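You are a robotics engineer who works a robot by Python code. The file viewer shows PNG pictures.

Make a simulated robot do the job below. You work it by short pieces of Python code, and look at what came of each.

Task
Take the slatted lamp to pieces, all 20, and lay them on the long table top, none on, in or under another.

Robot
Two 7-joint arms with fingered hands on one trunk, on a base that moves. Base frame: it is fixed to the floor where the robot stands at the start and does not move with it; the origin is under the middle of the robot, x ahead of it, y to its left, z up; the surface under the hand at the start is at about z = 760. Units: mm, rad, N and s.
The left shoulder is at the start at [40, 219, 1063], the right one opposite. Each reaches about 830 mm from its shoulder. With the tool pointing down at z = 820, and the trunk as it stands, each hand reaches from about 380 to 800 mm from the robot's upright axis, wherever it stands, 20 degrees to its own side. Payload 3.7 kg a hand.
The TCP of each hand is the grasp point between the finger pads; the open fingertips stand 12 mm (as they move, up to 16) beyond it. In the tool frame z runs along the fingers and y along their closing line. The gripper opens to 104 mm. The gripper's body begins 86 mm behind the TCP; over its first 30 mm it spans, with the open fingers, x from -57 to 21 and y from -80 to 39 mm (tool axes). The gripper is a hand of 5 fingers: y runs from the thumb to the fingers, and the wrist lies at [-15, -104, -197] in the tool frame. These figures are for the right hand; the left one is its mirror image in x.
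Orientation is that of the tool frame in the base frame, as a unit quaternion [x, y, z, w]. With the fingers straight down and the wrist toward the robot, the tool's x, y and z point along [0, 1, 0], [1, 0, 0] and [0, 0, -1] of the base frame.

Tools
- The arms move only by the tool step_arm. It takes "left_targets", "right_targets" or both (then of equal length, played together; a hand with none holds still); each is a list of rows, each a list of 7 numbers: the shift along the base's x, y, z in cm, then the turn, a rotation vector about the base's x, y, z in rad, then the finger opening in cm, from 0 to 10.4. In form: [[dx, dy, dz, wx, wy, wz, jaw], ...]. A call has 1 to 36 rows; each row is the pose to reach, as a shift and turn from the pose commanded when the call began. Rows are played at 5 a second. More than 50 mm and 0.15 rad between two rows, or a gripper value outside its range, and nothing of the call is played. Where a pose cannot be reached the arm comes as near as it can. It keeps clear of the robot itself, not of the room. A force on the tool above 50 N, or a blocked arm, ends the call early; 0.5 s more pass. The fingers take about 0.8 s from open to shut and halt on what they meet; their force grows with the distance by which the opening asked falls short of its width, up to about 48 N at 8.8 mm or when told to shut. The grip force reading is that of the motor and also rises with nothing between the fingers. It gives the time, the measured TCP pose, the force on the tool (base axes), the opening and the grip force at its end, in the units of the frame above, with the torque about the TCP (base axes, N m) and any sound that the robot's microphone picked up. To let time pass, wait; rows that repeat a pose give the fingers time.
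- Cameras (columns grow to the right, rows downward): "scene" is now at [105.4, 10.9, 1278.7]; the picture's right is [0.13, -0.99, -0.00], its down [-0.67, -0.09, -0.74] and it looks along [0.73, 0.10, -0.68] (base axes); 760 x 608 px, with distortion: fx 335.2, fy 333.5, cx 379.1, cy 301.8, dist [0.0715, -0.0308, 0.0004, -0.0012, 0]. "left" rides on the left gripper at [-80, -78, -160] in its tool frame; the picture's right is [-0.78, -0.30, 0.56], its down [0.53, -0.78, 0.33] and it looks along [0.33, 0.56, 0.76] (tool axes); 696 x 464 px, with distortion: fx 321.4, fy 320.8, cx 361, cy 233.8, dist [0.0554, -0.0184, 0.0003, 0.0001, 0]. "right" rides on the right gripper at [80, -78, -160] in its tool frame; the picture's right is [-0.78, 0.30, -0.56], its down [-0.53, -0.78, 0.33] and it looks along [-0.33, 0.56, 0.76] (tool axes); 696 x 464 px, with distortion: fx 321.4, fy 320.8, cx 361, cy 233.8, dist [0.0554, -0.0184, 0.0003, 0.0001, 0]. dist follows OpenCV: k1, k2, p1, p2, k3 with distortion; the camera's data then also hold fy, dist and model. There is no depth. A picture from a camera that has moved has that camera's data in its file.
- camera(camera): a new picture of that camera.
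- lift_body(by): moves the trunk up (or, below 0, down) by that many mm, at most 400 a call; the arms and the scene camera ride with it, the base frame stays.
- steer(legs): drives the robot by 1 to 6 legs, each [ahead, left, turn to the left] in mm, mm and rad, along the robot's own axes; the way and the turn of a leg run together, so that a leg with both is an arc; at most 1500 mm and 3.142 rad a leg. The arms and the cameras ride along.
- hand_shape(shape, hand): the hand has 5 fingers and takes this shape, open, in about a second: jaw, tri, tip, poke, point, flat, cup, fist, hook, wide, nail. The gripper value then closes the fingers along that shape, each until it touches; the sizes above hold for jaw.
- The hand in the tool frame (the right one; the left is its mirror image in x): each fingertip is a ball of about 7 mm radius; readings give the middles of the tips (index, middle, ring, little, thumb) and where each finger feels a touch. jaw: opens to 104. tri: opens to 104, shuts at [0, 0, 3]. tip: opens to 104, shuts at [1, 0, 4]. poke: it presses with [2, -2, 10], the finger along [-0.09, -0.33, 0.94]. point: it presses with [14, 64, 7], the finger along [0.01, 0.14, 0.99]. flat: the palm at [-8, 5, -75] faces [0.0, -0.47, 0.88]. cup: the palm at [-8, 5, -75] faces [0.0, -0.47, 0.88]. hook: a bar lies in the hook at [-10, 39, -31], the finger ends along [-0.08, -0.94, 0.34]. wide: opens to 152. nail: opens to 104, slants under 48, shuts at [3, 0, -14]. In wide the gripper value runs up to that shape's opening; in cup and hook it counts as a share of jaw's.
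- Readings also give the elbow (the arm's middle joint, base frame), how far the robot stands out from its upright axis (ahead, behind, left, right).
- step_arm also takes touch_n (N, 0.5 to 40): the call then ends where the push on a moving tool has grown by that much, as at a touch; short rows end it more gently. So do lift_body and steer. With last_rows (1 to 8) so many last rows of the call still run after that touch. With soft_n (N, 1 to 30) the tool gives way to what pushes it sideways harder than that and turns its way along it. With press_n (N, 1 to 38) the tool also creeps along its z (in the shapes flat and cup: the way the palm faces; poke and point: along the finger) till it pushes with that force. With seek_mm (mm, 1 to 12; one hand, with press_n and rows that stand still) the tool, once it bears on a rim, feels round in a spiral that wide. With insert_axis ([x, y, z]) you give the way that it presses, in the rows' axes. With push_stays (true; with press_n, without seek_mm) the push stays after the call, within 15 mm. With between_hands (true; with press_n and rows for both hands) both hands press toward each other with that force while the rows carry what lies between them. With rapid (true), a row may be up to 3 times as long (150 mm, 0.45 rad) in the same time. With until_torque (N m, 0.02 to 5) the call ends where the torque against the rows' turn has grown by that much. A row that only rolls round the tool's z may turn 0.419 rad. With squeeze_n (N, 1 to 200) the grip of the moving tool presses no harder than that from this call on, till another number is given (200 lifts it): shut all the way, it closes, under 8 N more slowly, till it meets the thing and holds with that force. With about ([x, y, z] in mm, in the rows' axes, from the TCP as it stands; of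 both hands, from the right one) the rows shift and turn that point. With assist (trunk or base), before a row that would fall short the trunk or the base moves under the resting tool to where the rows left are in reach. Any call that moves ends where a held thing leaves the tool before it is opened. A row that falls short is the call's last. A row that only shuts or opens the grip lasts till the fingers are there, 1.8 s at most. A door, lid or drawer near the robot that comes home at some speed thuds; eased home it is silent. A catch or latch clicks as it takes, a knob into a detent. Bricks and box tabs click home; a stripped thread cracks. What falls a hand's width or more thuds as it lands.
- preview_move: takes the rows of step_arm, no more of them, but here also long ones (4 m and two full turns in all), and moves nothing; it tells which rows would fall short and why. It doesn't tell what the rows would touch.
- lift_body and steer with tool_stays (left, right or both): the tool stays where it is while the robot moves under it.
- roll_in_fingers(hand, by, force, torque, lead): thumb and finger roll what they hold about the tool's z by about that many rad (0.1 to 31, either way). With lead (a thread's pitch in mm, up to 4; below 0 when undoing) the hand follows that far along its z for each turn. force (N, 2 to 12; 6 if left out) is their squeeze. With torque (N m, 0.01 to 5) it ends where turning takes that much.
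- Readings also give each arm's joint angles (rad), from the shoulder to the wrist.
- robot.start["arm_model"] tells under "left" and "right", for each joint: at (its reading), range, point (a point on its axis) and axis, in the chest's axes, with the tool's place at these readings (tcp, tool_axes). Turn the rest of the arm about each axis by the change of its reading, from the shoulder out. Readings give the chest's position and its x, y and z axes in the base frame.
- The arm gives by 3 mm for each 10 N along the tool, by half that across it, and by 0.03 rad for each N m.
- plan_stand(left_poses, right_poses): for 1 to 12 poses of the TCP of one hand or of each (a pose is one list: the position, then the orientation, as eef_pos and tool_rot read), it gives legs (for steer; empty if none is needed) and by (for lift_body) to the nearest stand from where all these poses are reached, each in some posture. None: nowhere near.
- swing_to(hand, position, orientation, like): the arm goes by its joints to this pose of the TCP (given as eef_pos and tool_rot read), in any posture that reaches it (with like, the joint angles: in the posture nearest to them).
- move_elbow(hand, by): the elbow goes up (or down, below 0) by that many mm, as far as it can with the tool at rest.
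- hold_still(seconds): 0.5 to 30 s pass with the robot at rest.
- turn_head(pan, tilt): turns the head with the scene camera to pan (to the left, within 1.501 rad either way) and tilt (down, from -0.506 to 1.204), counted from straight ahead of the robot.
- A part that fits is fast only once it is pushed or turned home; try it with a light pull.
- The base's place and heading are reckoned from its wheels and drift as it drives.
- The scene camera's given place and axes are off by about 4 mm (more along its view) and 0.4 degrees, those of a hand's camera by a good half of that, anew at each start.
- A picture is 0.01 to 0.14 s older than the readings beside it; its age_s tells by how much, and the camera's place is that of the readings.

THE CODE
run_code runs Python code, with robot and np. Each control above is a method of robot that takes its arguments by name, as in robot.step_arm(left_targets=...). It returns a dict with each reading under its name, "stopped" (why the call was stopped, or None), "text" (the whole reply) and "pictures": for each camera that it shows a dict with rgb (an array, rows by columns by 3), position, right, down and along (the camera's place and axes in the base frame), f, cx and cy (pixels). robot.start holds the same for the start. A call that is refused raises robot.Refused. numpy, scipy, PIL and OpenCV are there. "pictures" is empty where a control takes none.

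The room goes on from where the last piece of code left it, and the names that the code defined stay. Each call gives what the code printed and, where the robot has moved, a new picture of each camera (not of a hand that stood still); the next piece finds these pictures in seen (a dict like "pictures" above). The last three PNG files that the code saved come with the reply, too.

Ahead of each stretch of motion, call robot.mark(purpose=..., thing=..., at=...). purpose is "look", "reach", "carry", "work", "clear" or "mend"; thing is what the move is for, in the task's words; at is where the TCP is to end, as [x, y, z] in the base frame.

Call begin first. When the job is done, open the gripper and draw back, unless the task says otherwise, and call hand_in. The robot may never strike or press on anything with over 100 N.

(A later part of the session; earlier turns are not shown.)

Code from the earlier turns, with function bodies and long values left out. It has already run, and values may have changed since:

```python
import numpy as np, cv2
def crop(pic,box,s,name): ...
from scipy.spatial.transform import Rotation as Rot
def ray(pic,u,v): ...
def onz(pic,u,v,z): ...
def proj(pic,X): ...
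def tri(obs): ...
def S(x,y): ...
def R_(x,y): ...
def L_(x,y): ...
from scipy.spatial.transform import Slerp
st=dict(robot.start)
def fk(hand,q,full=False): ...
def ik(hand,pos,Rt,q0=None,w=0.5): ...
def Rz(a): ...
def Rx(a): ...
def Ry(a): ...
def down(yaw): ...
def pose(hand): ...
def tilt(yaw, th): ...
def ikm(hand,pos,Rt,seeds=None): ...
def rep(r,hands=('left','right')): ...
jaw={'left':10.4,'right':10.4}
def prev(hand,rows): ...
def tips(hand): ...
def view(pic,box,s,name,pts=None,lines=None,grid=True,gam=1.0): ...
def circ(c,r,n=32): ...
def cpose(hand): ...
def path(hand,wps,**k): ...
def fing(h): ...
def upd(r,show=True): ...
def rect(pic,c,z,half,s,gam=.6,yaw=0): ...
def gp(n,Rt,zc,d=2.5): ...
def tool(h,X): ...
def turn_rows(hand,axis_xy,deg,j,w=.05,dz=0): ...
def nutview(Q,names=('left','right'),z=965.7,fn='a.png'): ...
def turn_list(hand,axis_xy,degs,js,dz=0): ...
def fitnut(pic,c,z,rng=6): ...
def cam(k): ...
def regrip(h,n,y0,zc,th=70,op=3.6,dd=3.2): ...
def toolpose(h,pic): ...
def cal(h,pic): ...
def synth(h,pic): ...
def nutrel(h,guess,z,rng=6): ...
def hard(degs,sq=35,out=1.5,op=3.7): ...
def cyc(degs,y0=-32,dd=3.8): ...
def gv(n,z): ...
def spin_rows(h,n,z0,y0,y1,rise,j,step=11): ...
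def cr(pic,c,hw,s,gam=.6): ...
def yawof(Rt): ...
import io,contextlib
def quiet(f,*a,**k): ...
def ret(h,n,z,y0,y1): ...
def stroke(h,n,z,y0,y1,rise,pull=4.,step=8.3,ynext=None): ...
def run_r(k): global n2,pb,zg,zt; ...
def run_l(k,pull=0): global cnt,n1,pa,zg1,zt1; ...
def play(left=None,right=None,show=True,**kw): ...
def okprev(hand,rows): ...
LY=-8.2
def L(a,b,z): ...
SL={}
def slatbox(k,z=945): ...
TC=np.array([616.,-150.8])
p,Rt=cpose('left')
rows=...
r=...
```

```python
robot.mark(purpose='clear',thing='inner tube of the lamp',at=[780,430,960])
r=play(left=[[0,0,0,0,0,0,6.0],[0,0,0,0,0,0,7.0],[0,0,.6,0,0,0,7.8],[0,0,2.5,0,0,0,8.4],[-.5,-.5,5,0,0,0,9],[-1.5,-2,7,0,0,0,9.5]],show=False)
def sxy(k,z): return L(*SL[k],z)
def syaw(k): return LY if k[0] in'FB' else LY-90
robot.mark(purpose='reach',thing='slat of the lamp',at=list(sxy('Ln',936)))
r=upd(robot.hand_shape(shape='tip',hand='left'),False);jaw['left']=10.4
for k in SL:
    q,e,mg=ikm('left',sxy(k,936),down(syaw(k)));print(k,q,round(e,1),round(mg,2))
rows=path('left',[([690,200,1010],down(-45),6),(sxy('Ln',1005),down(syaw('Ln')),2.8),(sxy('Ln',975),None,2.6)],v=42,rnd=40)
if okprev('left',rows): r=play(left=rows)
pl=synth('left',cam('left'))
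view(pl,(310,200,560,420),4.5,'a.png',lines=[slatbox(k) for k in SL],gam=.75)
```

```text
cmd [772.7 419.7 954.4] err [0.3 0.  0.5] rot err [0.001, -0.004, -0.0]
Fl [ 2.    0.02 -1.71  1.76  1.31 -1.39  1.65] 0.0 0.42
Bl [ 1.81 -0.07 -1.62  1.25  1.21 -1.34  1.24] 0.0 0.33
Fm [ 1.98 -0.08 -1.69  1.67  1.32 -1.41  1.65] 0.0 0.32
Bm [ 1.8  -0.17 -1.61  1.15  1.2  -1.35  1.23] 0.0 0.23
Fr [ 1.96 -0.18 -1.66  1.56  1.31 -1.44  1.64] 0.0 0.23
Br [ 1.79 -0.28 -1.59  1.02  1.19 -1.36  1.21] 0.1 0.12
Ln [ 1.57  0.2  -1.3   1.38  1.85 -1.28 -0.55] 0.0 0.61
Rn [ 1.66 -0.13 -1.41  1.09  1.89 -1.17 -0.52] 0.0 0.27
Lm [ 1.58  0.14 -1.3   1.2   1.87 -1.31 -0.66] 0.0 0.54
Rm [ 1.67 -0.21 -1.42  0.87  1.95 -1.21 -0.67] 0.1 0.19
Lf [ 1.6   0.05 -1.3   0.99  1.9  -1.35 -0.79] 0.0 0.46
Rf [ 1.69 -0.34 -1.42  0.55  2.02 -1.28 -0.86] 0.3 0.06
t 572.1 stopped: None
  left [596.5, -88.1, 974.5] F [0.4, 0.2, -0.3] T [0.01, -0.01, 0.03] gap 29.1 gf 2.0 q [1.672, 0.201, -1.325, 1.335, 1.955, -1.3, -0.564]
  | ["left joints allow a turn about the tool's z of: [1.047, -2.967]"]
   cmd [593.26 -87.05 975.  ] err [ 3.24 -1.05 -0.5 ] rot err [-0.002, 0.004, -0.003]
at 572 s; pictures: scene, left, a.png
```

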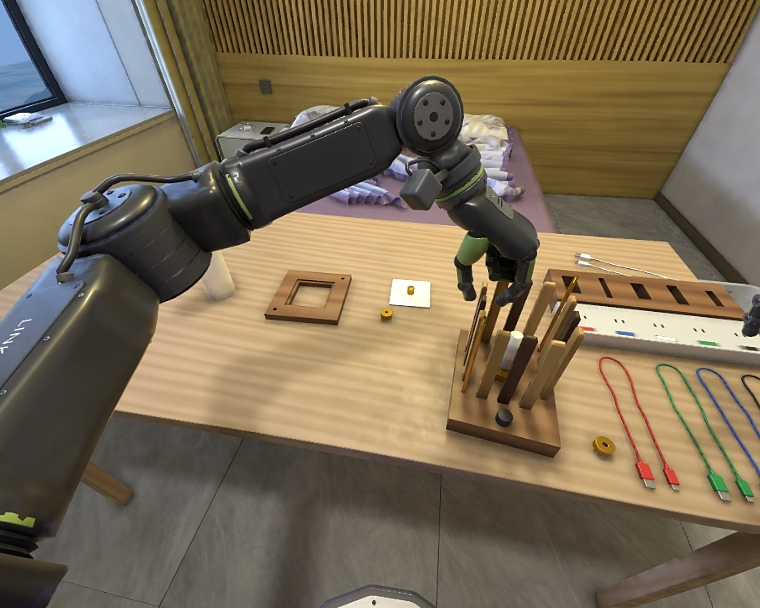

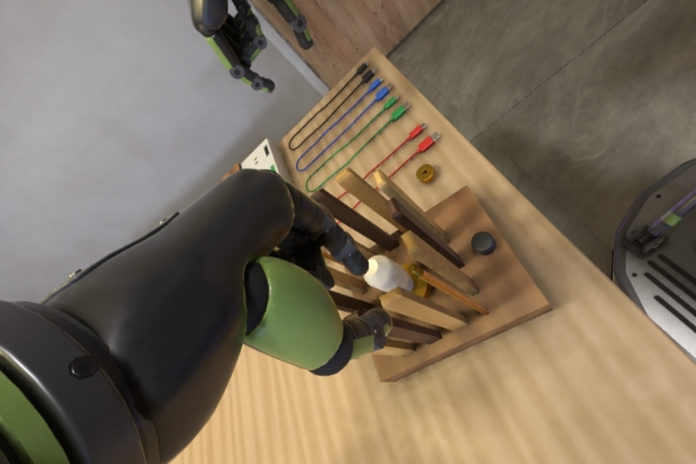

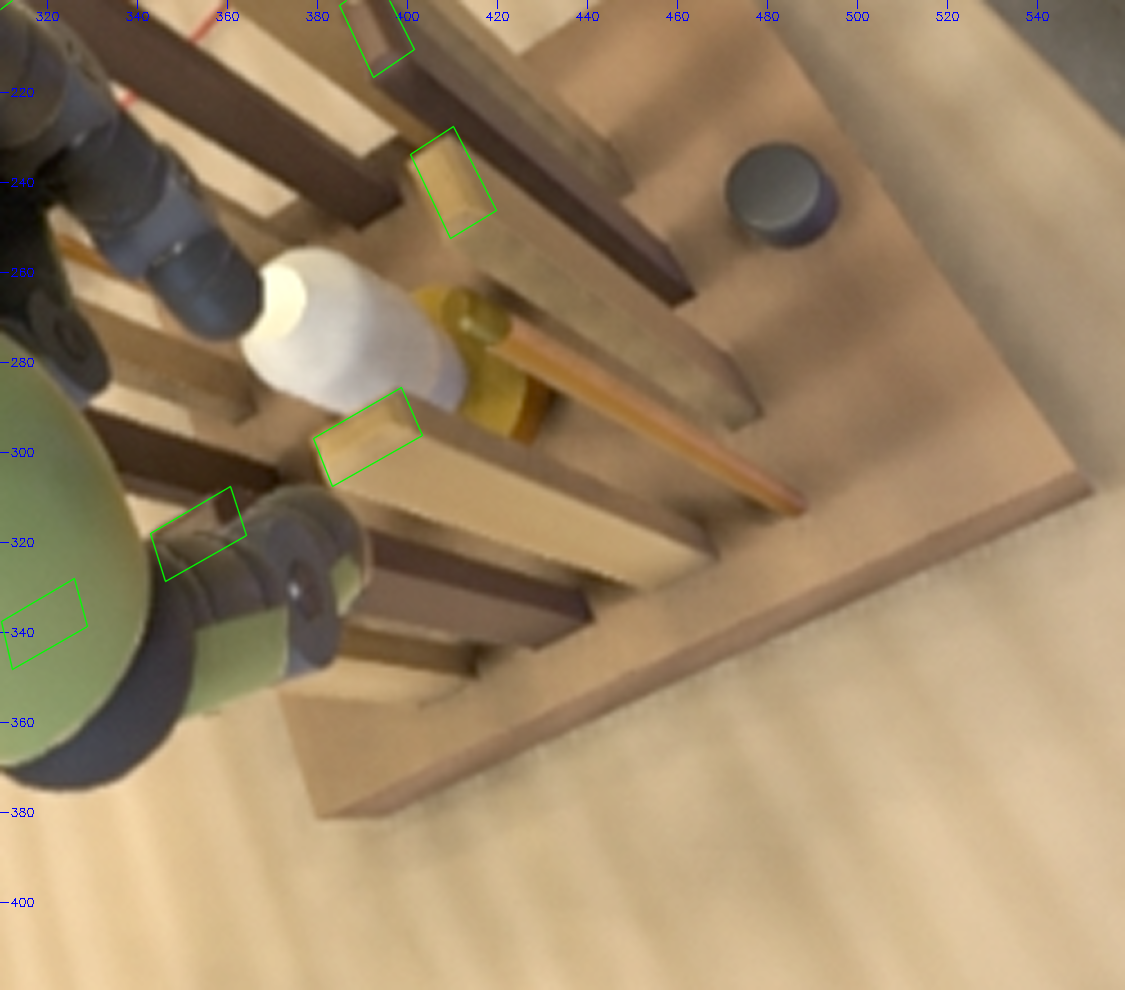

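```python
def grab(k,z=936,sq=8):
    rows=path('left',[(sxy(k,z),down(syaw(k)),2.3)],v=14)
    r=play(left=rows,show=False)
    if r['stopped'] or np.linalg.norm(r['left_contact_force'])>3: print('blocked',r['stopped']);fing('left');return False
    e=np.clip(sxy(k,z)-pose('left')[0],-2.5,2.5)*.05
    r=play(left=[[*e,0,0,0,0.]]*2,squeeze_n=sq,show=False);print(k,'grip',r['left_eef_pos'],r['left_finger_gap'],r['left_finger_force']);fing('left')
    t=r.get('left_touch');return bool(t and t[0] and t[4])
if grab('Ln'):
    robot.mark(purpose='carry',thing='slat of the lamp',at=[535,600,771])
    p,Rt=cpose('left')
    r=play(left=path('left',[(p+[0,0,36],None,0)],v=7),touch_n=6);fing('left')
    view(cam('scene'),(430,270,620,465),5,'a.png',gam=.7);view(cam('left'),(310,200,560,420),4.5,'b.png',gam=.7)
```

```text
cmd [593.26 -87.05 936.  ] err [ 0.64  0.95 -0.5 ] rot err [-0.002, 0.004, -0.001]
   cmd [592.93 -87.53 936.25] err [ 1.47 -1.07 -0.65] rot err [-0.002, 0.004, -0.001]
Ln grip [594.4, -88.6, 935.6] 5.2 7.8
    left F [0.1, -1.1, -0.5] T [0.01, 0.02, 0.02] [[-1.9, 8.0, 3.9], [9.7, -3.6, -54.3], [0.0, -10.7, 2.7]] [[-1.6, 3.1, 4.1], None, None, None, [0.3, -5.6, 2.6]]
t 577.5 stopped: None
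  left [593.6, -88.2, 970.8] F [1.1, 0.1, 0.6] T [0.01, 0.01, -0.02] gap 5.1 gf 8.2 q [1.677, 0.202, -1.333, 1.344, 1.96, -1.293, -0.56]
  | ["left joints allow a turn about the tool's z of: [1.047, -2.967]"]
   cmd [592.93 -87.53 972.25] err [ 0.67 -0.67 -1.45] rot err [-0.002, 0.004, -0.001]
    left F [1.1, 0.1, 0.6] T [0.01, 0.01, -0.02] [[-2.8, 7.6, 4.3], [8.5, -2.7, -58.5], [0.0, -10.7, 2.7]] [[-0.8, 2.7, 4.8], None, None, None, [0.0, -4.8, 2.7]]
at 577 s; pictures: scene, left, a.png, b.png
```

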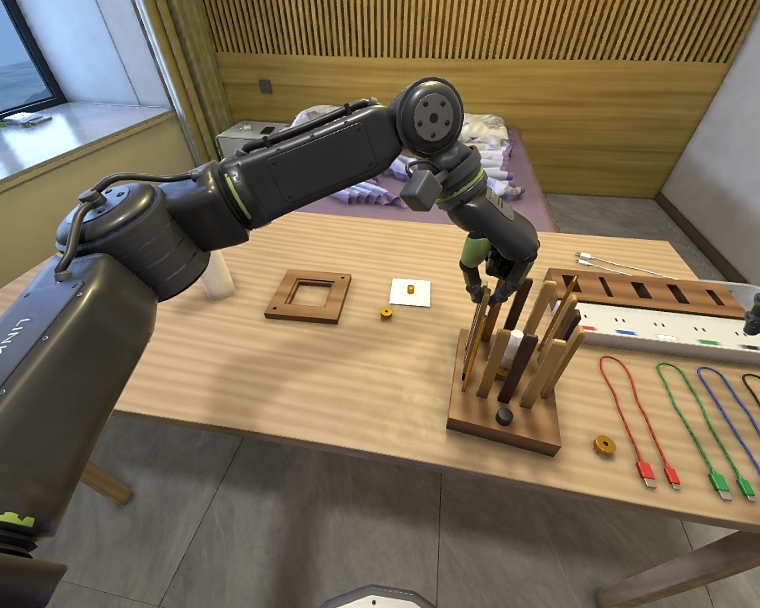

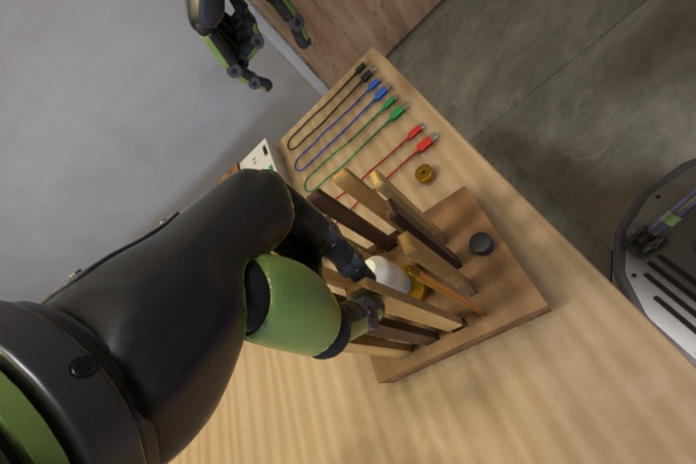

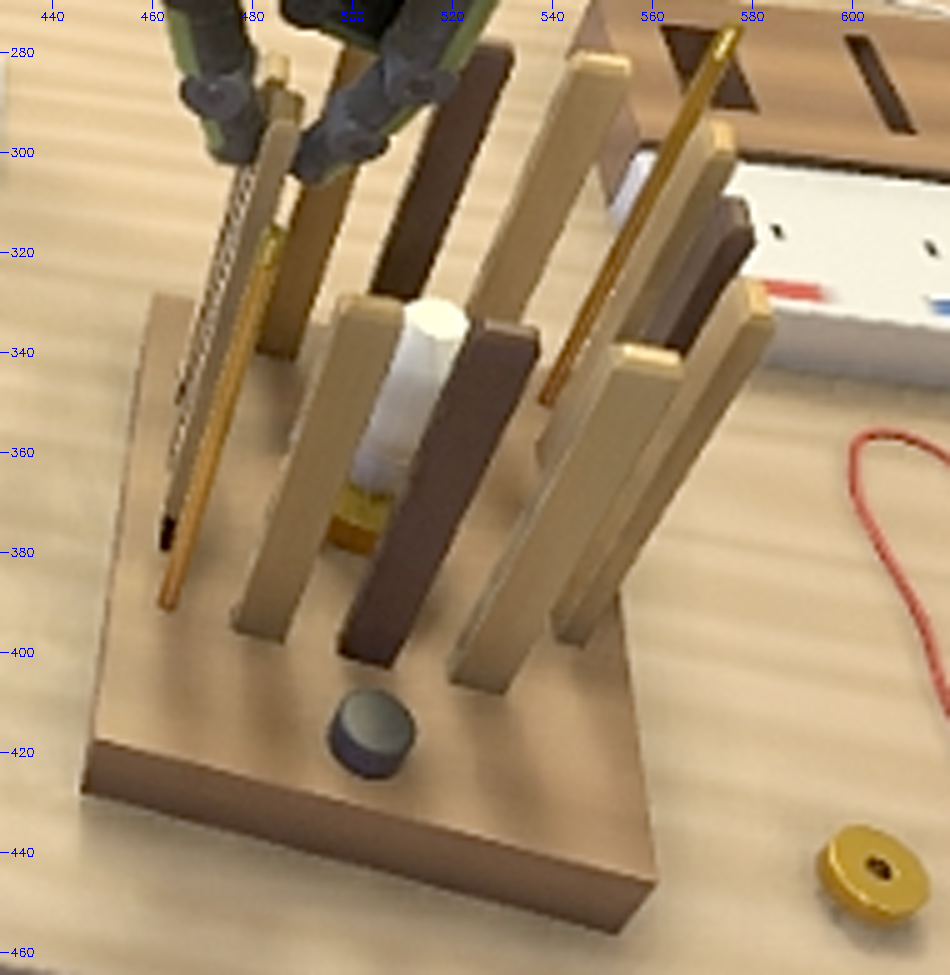

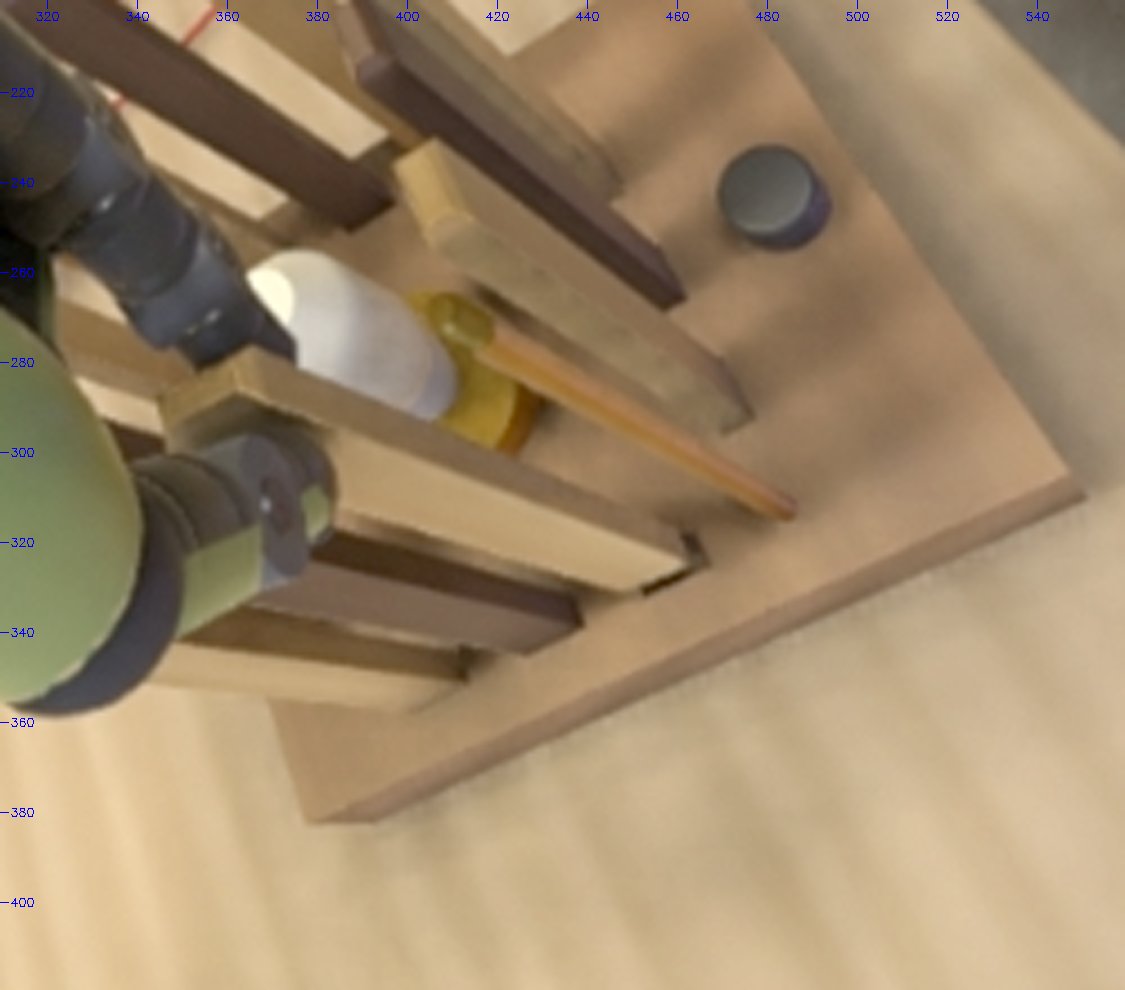

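```python
RP=tilt(-90,-45);SLEN=162.5
def ball2tcp(b,Rt=RP): return np.array(b,float)-Rt@np.array([0,0,3.5])
def arcpt(x,y,ang,extra=0):
    a=np.radians(ang);return ball2tcp([x+SLEN-SLEN*np.cos(a),y,760+8*np.cos(a)+SLEN*np.sin(a)+extra])
p,Rt=cpose('left')
wps=[(p+[0,0,10],None,0),(p+Rz(LY)@[0,70,14],None,0),([600,300,965],tilt(-92,-30),0),(arcpt(535,600,45,45),RP,0),(arcpt(535,600,45,18),RP,0)]
rows=path('left',wps,v=40,rnd=30)
if okprev('left',rows): r=play(left=rows);fing('left')
sc=cam('scene');p,Rt=pose('left');b=p+Rt@[0,0,3.5]
view(sc,(0,200,260,420),4,'a.png',lines=[[b,b+Rt@[0,0,SLEN]]])
```

```text
t 582.6 stopped: None
  left [582.1, 599.1, 899.5] F [0.5, 0.0, 0.4] T [-0.01, 0.02, 0.03] gap 5.7 gf 7.9 q [1.124, 1.525, -1.091, 1.002, 2.485, -1.4, -2.457]
  | ["left joints allow a turn about the tool's z of: [1.047, -0.349]"]
   cmd [580.12 600.   901.04] err [ 1.98 -0.9  -1.54] rot err [0.003, 0.006, -0.001]
    left F [0.5, 0.0, 0.4] T [-0.01, 0.02, 0.03] [[-2.8, 7.6, 4.3], [8.5, -2.7, -58.5], [-0.2, -10.9, 2.2]] [[-1.5, 2.8, 3.5], None, None, None, [-1.1, -5.8, 3.4]]
at 583 s; pictures: scene, left, a.png
```

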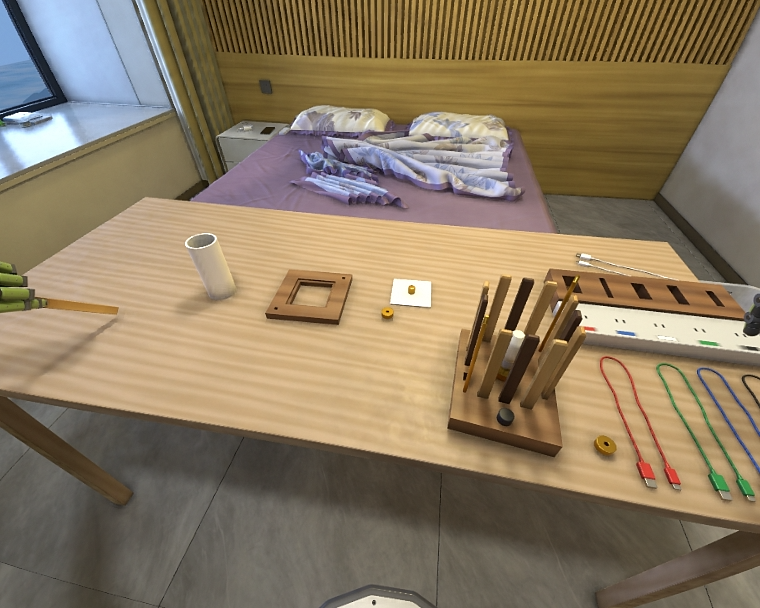

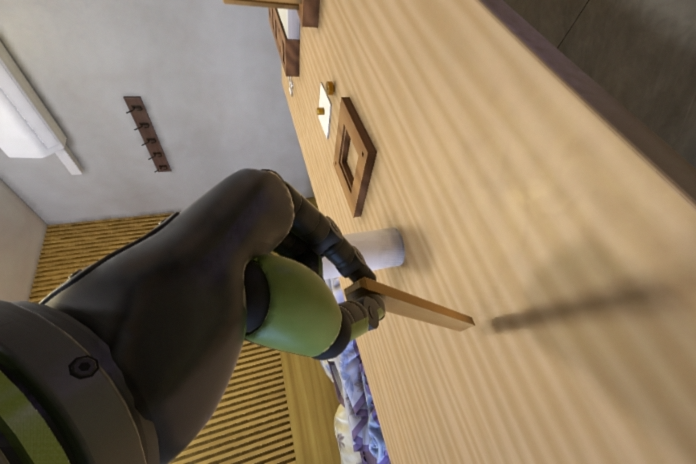

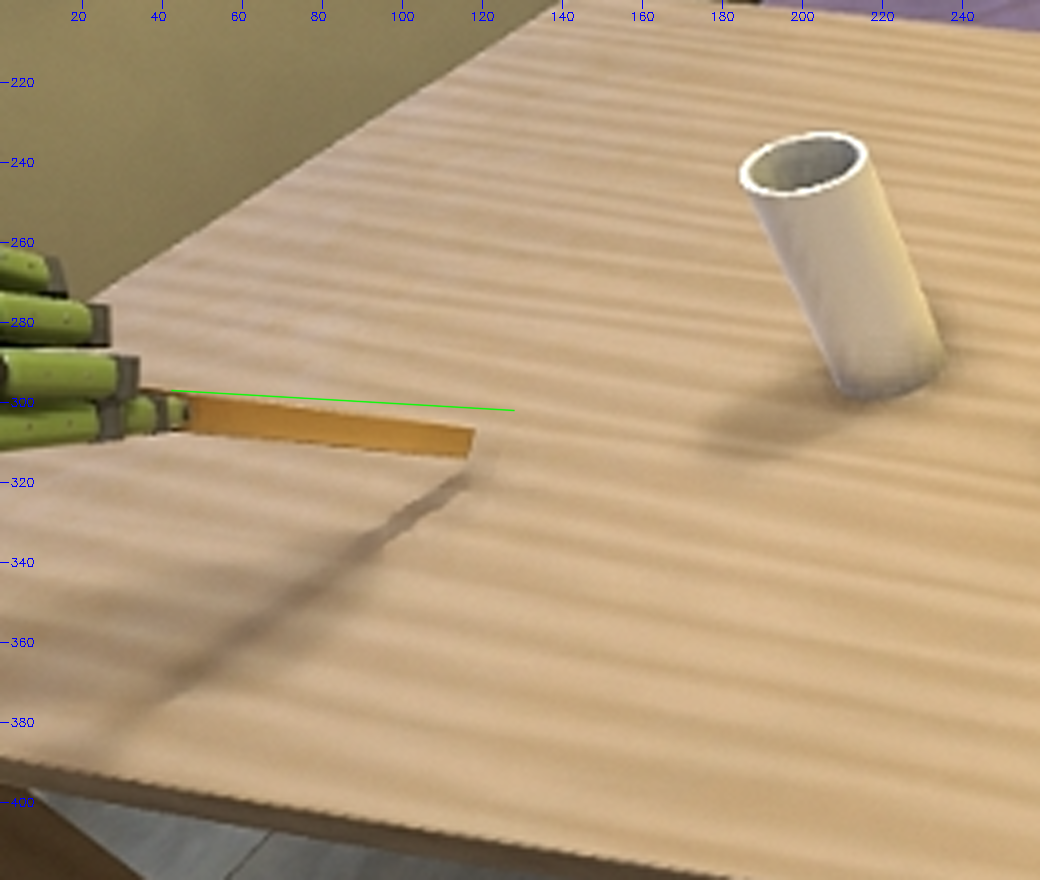

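```python
def arc_wps(x,y): return [(arcpt(x,y,a,e),RP,0) for a,e in((45,0),(36,0),(27,0),(18,0),(9,0),(4,0.5),(0,2.))]
rows=path('left',arc_wps(535,600),v=16,rnd=0)
if okprev('left',rows): r=play(left=rows,squeeze_n=6);fing('left')
```

```text
t 587.0 stopped: None
  left [532.9, 600.1, 772.0] F [-0.1, -0.5, 0.1] T [0.0, -0.04, 0.01] gap 5.5 gf 5.9 q [-0.089, 1.122, 0.443, 1.045, 1.977, -1.522, -2.51]
  | ["left joints allow a turn about the tool's z of: [0.873, -2.618]"]
   cmd [532.53 600.   772.47] err [ 0.37  0.1  -0.47] rot err [0.002, 0.004, 0.001]
    left F [-0.1, -0.5, 0.1] T [0.0, -0.04, 0.01] [[-0.8, 8.4, 3.9], [8.5, -2.7, -58.5], [-0.2, -10.8, 3.1]] [[-0.9, 3.4, 3.8], None, None, None, [-0.4, -5.4, 2.4]]
at 587 s; pictures: scene, left
```

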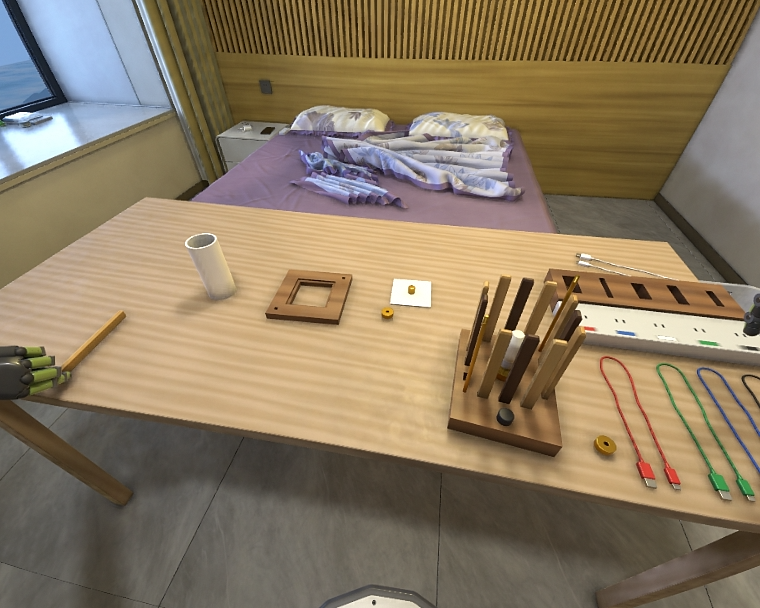

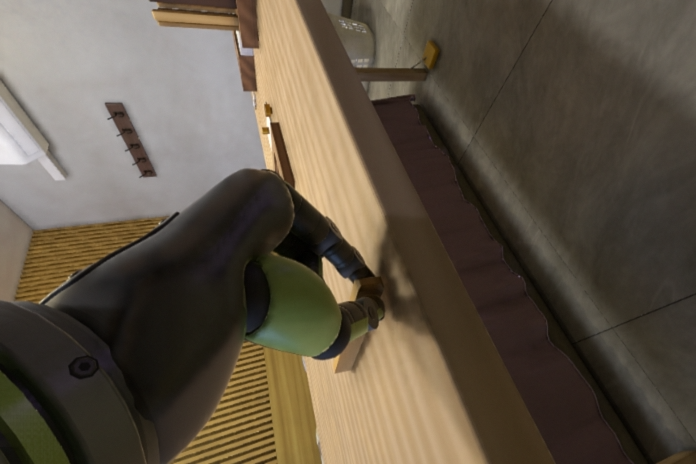

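```python
print(st['left_elbow'])
def leave_to(k):
    p,Rt=cpose('left')
    robot.mark(purpose='clear',thing='slat of the lamp',at=list(p+[0,0,45]))
    play(left=[[0,0,0,0,0,0,1.3],[0,0,.05,0,0,0,1.8],[0,0,1.2,0,0,0,2.0],[0,0,3.8,0,0,0,2.2]],show=False)
    if k is None: return True
    robot.mark(purpose='reach',thing='slat of the lamp',at=list(sxy(k,936)))
    p,Rt=cpose('left');h=sxy(k,1005);ym=max(h[1]+150,40)
    f=np.clip((p[1]-ym)/(p[1]-h[1]),.3,.75)
    Rm=Slerp([0,1],Rot.from_matrix([Rt,down(syaw(k))]))(f).as_matrix()
    mid=np.array([p[0]+(h[0]-p[0])*f,min(ym,p[1]-30),985])
    rows=path('left',[(mid,Rm,2.5),(h,down(syaw(k)),2.5),(sxy(k,972),None,2.5)],v=44,w=.14,rnd=40)
    if not okprev('left',rows): return False
    r=play(left=rows,show=False);print(r['stopped'],r['left_joint angles'],r['left_elbow'],r['t'])
    return not r['stopped']
leave_to('Lm')
pl=synth('left',cam('left'))
view(pl,(310,200,560,420),4,'a.png',lines=[slatbox(k) for k in SL],gam=.75)
```

```text
[183.8, 508.6, 921.5]
   cmd [532.53 600.   810.47] err [ 0.17  1.5  -0.37] rot err [0.003, 0.006, -0.001]
PREVIEW left hand would fall short: row 16, 17, 18, 19, 20 (row 16: joint 1, 2 at its end (1 is at the shoulder); short by 37.0 mm and 0.052 rad; another posture of the arm reaches the last pose; with assist the robot looks for a place from which the rows are in reach)
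left fingertips at the last pose, as now bent (base frame): [[623.0, -110.0, 967.0], [636.0, -89.0, 1019.0], [652.0, -89.0, 1027.0], [663.
at 589 s; pictures: scene, left, a.png
```

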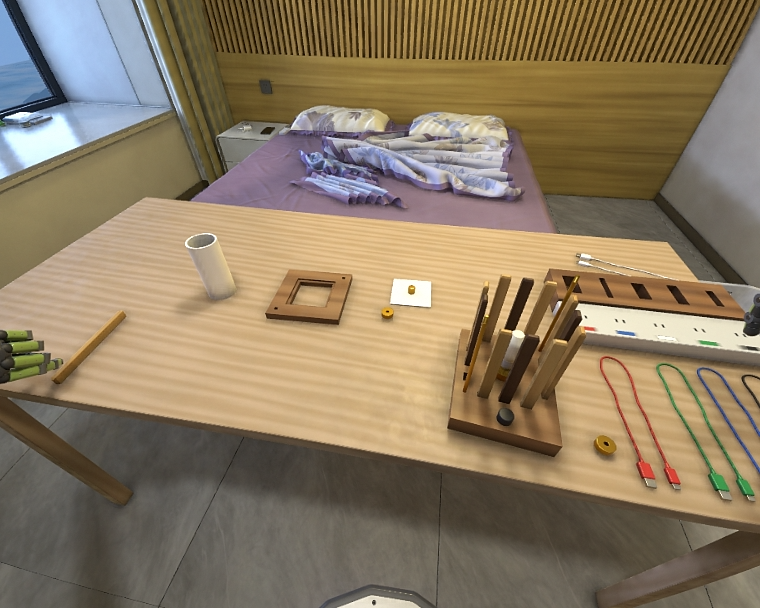

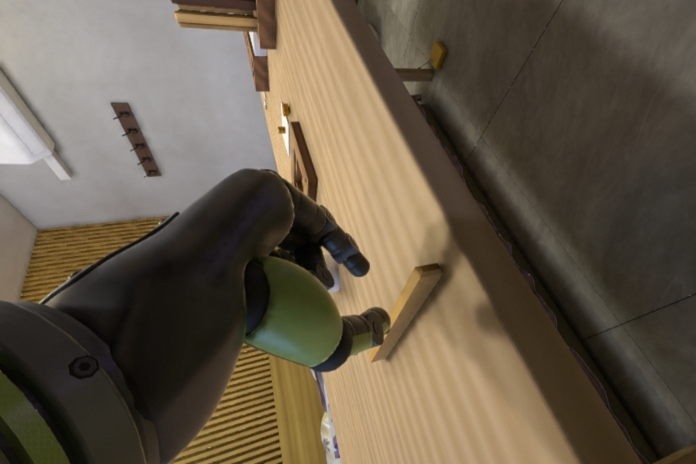

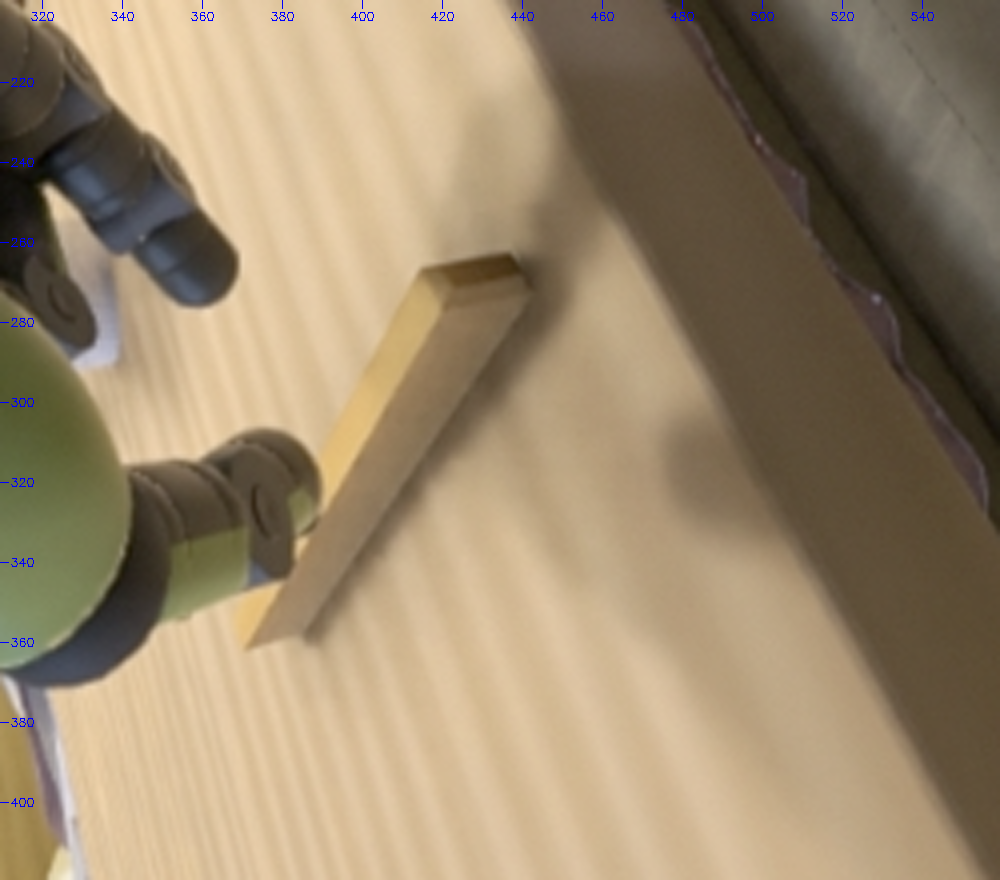

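```python
k='Lm';p,Rt=cpose('left');h=sxy(k,1005);print(st['left_joint angles'])
c_={'A':[([580,580,960],down(-70),2.5),([620,200,1000],down(-70),2.5),(h,down(syaw(k)),2.5),(sxy(k,972),None,2.5)],
'B':[([600,450,960],tilt(-60,-25),2.5),([640,150,1000],down(-60),2.5),(h,down(syaw(k)),2.5),(sxy(k,972),None,2.5)],
'C':[([582,600,925],RP,2.5),([600,300,975],tilt(-92,-30),2.5),(h,down(syaw(k)),2.5),(sxy(k,972),None,2.5)],
'D':[([600,450,1000],tilt(-90,-25),2.5),(h,down(syaw(k)),2.5),(sxy(k,972),None,2.5)]}
for nm,w_ in c_.items():
    rows=path('left',w_,v=44,w=.14,rnd=40);print(nm,len(rows),okprev('left',rows))
```

```text
[-0.113, 1.164, 0.511, 1.091, 1.988, -1.557, -2.435]
A 25 True
B 21 True
C 22 True
PREVIEW left hand would fall short: row 16, 17, 18, 19, 20, 21 (row 16: joint 1, 2 at its end (1 is at the shoulder); short by 5.0 mm and 0.0 rad; another posture of the arm reaches the last pose; with assist the robot looks for a place from which the rows are in reach)
left fingertips at the last pose, as now bent (base frame): [[623.0, -110.0, 967.0], [636.0, -89.0, 1019.0], [652.0, -89.0, 1027.0], [663
D 21 False
at 589 s; pictures: scene
```

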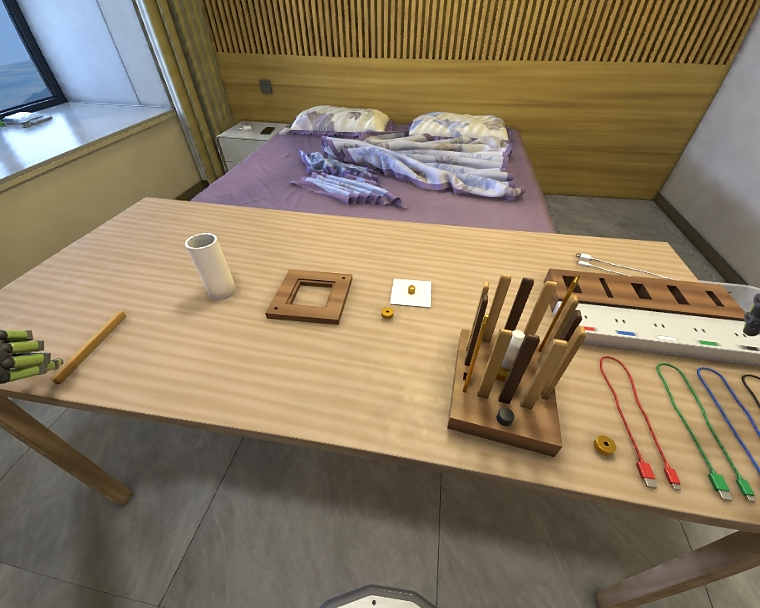

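```python
robot.mark(purpose='reach',thing='slat of the lamp',at=list(sxy(k,936)))
r=play(left=path('left',c_['B'],v=44,w=.14,rnd=40));print(r['left_elbow'])
pl=synth('left',cam('left'))
view(pl,(310,200,560,420),4,'a.png',lines=[slatbox(k) for k in SL],gam=.75)
```

```text
t 595.5 stopped: None
  left [626.3, -90.8, 971.2] F [1.1, 0.2, 0.3] T [-0.03, 0.01, -0.01] gap 23.7 gf 0.1 q [1.445, 0.033, -0.918, 1.166, 1.576, -1.587, -0.621]
  | ["left joints allow a turn about the tool's z of: [0.698, -2.793]"]
   cmd [624.93 -91.62 972.  ] err [ 1.37  0.82 -0.8 ] rot err [-0.002, 0.006, 0.003]
[497.1, 215.6, 1028.9]
at 595 s; pictures: scene, left, a.png
```

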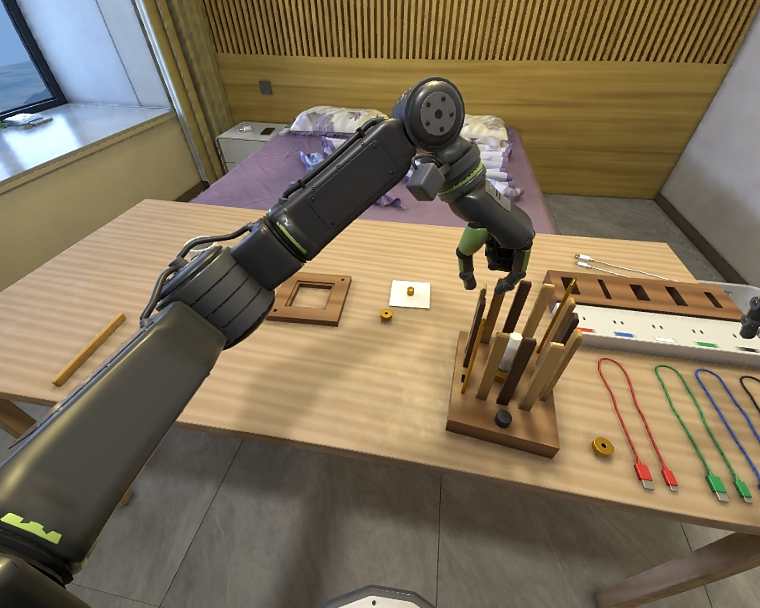

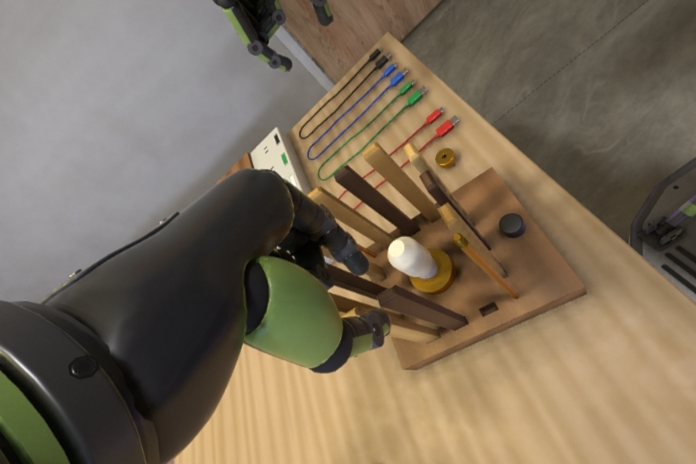

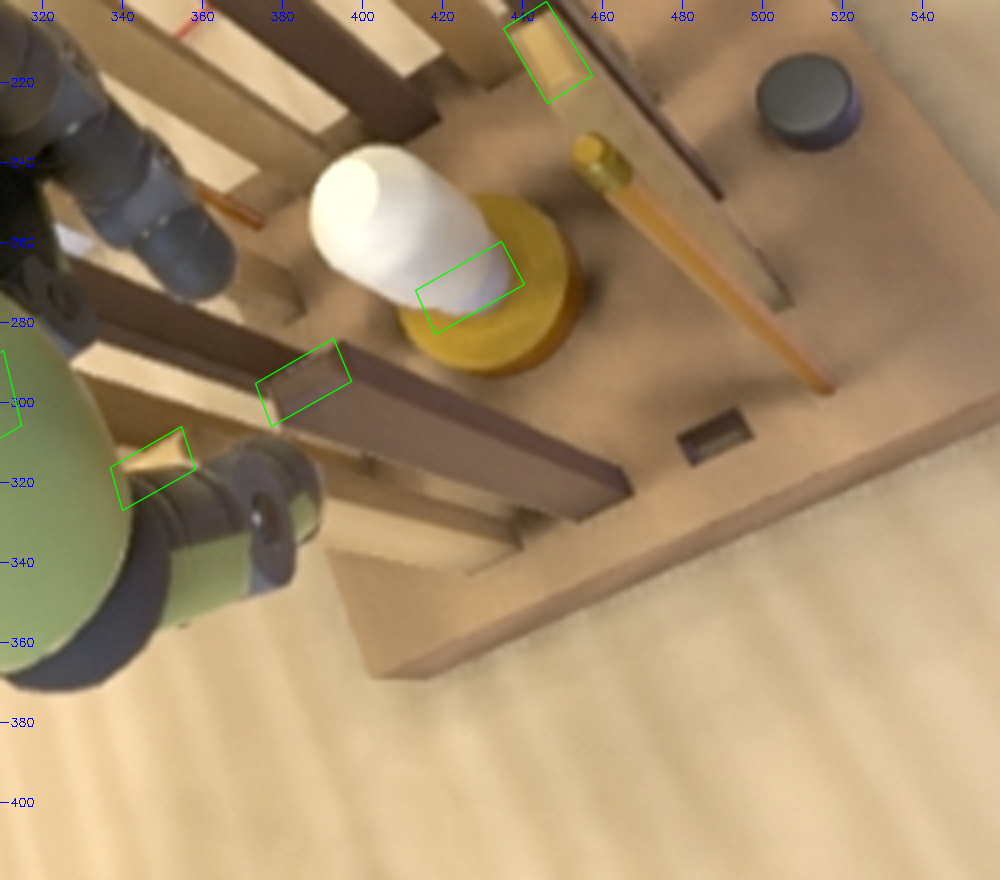

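```python
SLOT=[600-45*i for i in range(12)];done=['Ln']
def exit_wps(k):
    a,b=SL[k];Rk=down(syaw(k));z=986
    if k[0]=='L': return [(L(a,b+75,z),Rk,0)]
    if k[0]=='B': return [(L(a+5,135,z),down(-30),0)]
    if k[0]=='F': return [(L(-100,b,z),Rk,0),(L(-100,135,z),down(-45),0)]
    if k[0]=='R': return [(L(-100,b,z),Rk,0),(L(-100,135,z),down(-92),0)]
def do_slat(k):
    y=SLOT[len(done)];x=535
    if not grab(k): return False
    robot.mark(purpose='carry',thing='slat of the lamp',at=[x,y,772])
    p,Rt=cpose('left')
    r=play(left=path('left',[(p+[0,0,46],None,0)],v=9,ease=False),touch_n=6,show=False)
    t=r.get('left_touch')
    if r['stopped'] or not(t and t[0] and t[4]): print('lift problem',r['stopped']);fing('left');return False
    ex=exit_wps(k);e=ex[-1][0]
    wps=ex+([([600,(e[1]+y)/2,965],tilt(-88,-28),0)] if y>230 else [])+[(arcpt(x,y,45,40),RP,0),(arcpt(x,y,45,16),RP,0)]
    rows=path('left',wps,v=38,rnd=22)
    if not okprev('left',rows): return False
    r=play(left=rows,show=False);t=r.get('left_touch')
    if r['stopped'] or not(t and t[0] and t[4]): print('carry problem',r['stopped']);fing('left');return False
    rows=path('left',arc_wps(x,y),v=17,rnd=0)
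    if not okprev('left',rows): return False
    r=play(left=rows,squeeze_n=6,show=False);print(' laid',r['left_eef_pos'],r['left_joint angles'],r['stopped']);fing('left')
    if r['stopped'] or abs(r['left_eef_pos'][2]-772.5)>4: return False
    done.append(k);return True
def leave_to(k):
    p,Rt=cpose('left')
    robot.mark(purpose='clear',thing='slat of the lamp',at=list(p+[0,0,45]))
    play(left=[[0,0,0,0,0,0,1.3],[0,0,.05,0,0,0,1.8],[0,0,1.2,0,0,0,2.0],[0,0,3.8,0,0,0,2.2]],show=False)
    if k is None: return True
    return goto_slat(k)
def goto_slat(k):
    robot.mark(purpose='reach',thing='slat of the lamp',at=list(sxy(k,936)))
    p,Rt=cpose('left');h=sxy(k,1003);Rk=down(syaw(k));end=[(h,Rk,2.5),(sxy(k,972),None,2.5)]
    ym=syaw(k)*.5-35
    cands=[[([590,min(p[1]-40,(p[1]+40)/2),990],tilt(ym,-18),2.5)],
           [([600,p[1]-120,960],tilt(-60,-25),2.5),([630,min(100,p[1]-200),1000],down(min(-40,syaw(k)+30)),2.5)],
           [([580,p[1]-20,960],down(-70),2.5),([620,min(100,p[1]-100),1000],down(-70),2.5)]]
    for w_ in cands:
        rows=path('left',w_+end,v=44,w=.14,rnd=40)
        if okprev('left',rows):
            r=play(left=rows,show=False);print(' at',k,r['stopped'],r['left_joint angles'],r['left_elbow'],r['t'])
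            pl=synth('left',cam('left'))
            view(pl,(310,200,560,420),3,'hover.png',lines=[slatbox(q) for q in SL if q not in done],gam=.75)
            return not r['stopped']
    return False
def Q_(f,*a):
    b=io.StringIO()
    try:
        with contextlib.redirect_stdout(b): o=f(*a)
    finally: print('\n'.join(l for l in b.getvalue().split('\n') if l and not l.startswith('   cmd')))
    return o
if Q_(do_slat,'Lm'): Q_(leave_to,'Lf')
```

```text
Lm grip [627.2, -90.8, 935.3] 3.7 1.4
    left F [-0.5, 0.4, 0.6] T [0.01, -0.04, 0.02] [[-0.6, 8.7, 5.1], [9.0, -4.0, -47.5], [-0.1, -11.3, 3.0]] [[-0.7, 3.1, 5.1], None, None, None, [0.0, -5.1, 3.2]]
 laid [531.6, 556.6, 772.8] [1.206, 1.651, -1.723, 1.288, 2.882, -1.042, -2.857] None
    left F [0.7, -0.1, 1.8] T [-0.03, -0.02, 0.01] [[0.1, 6.4, 4.9], [9.4, -1.8, -59.2], [-1.1, -11.3, 2.9]] [[-1.6, 3.9, 6.0], None, None, None, [-1.0, -5.5, 4.1]]
 at Lf None [1.67, 0.051, -1.321, 0.953, 1.967, -1.377, -0.791] [497.3, 215.8, 1091.0] 613.6
at 614 s; pictures: scene, left, hover.png
```

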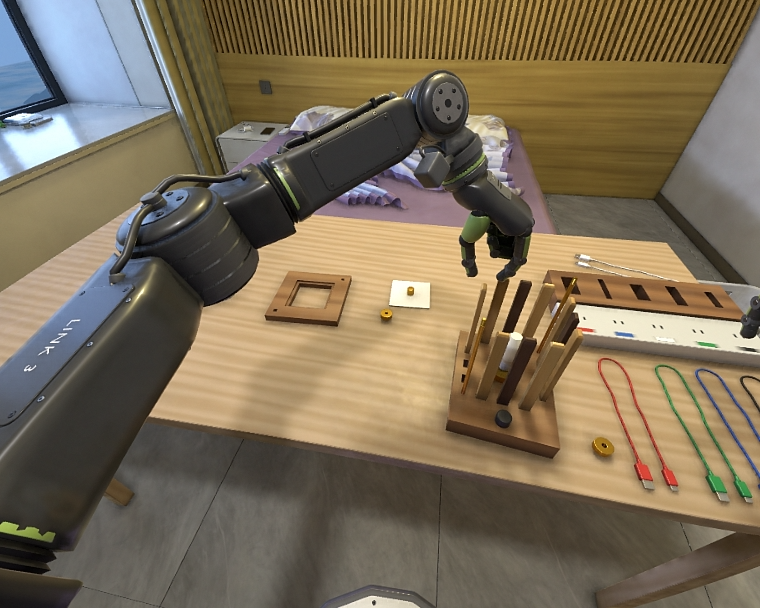

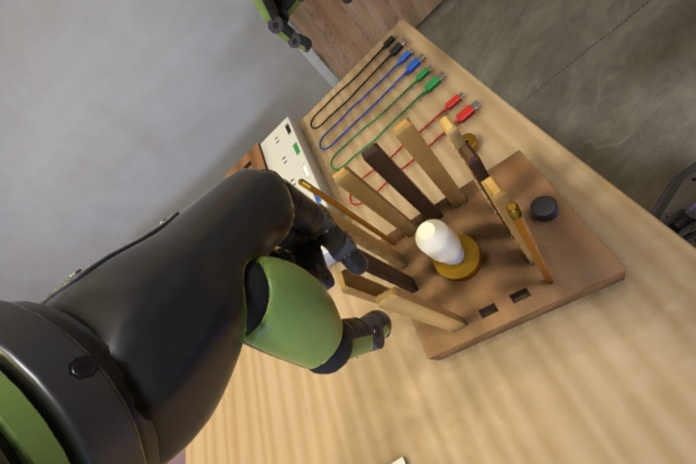

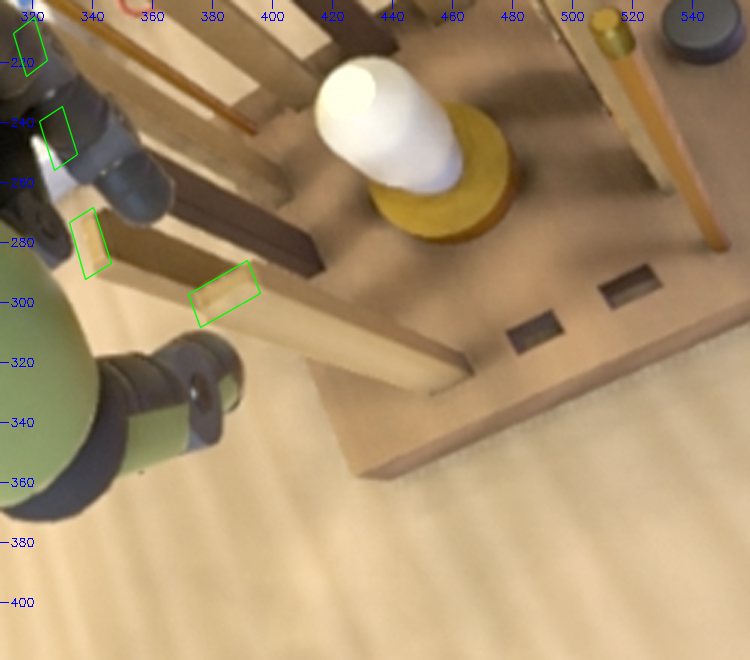

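```python
import inspect
print(done,SLOT,SL)
p=cam('scene')
from PIL import Image
Image.fromarray(p['rgb']).resize((1520,1216)).save('sc.png')
```

```text
['Ln', 'Lm'] [600, 555, 510, 465, 420, 375, 330, 285, 240, 195, 150, 105] {'Fl': (-60.5, 32), 'Bl': (60.5, 32), 'Fm': (-60.5, 0), 'Bm': (60.5, 0), 'Fr': (-60.5, -32), 'Br': (60.5, -32), 'Ln': (-32, 60.5), 'Rn': (-32, -60.5), 'Lm': (0, 60.5), 'Rm': (0, -60.5), 'Lf': (32, 60.5), 'Rf': (32, -60.5)}
at 614 s; pictures: sc.png
```

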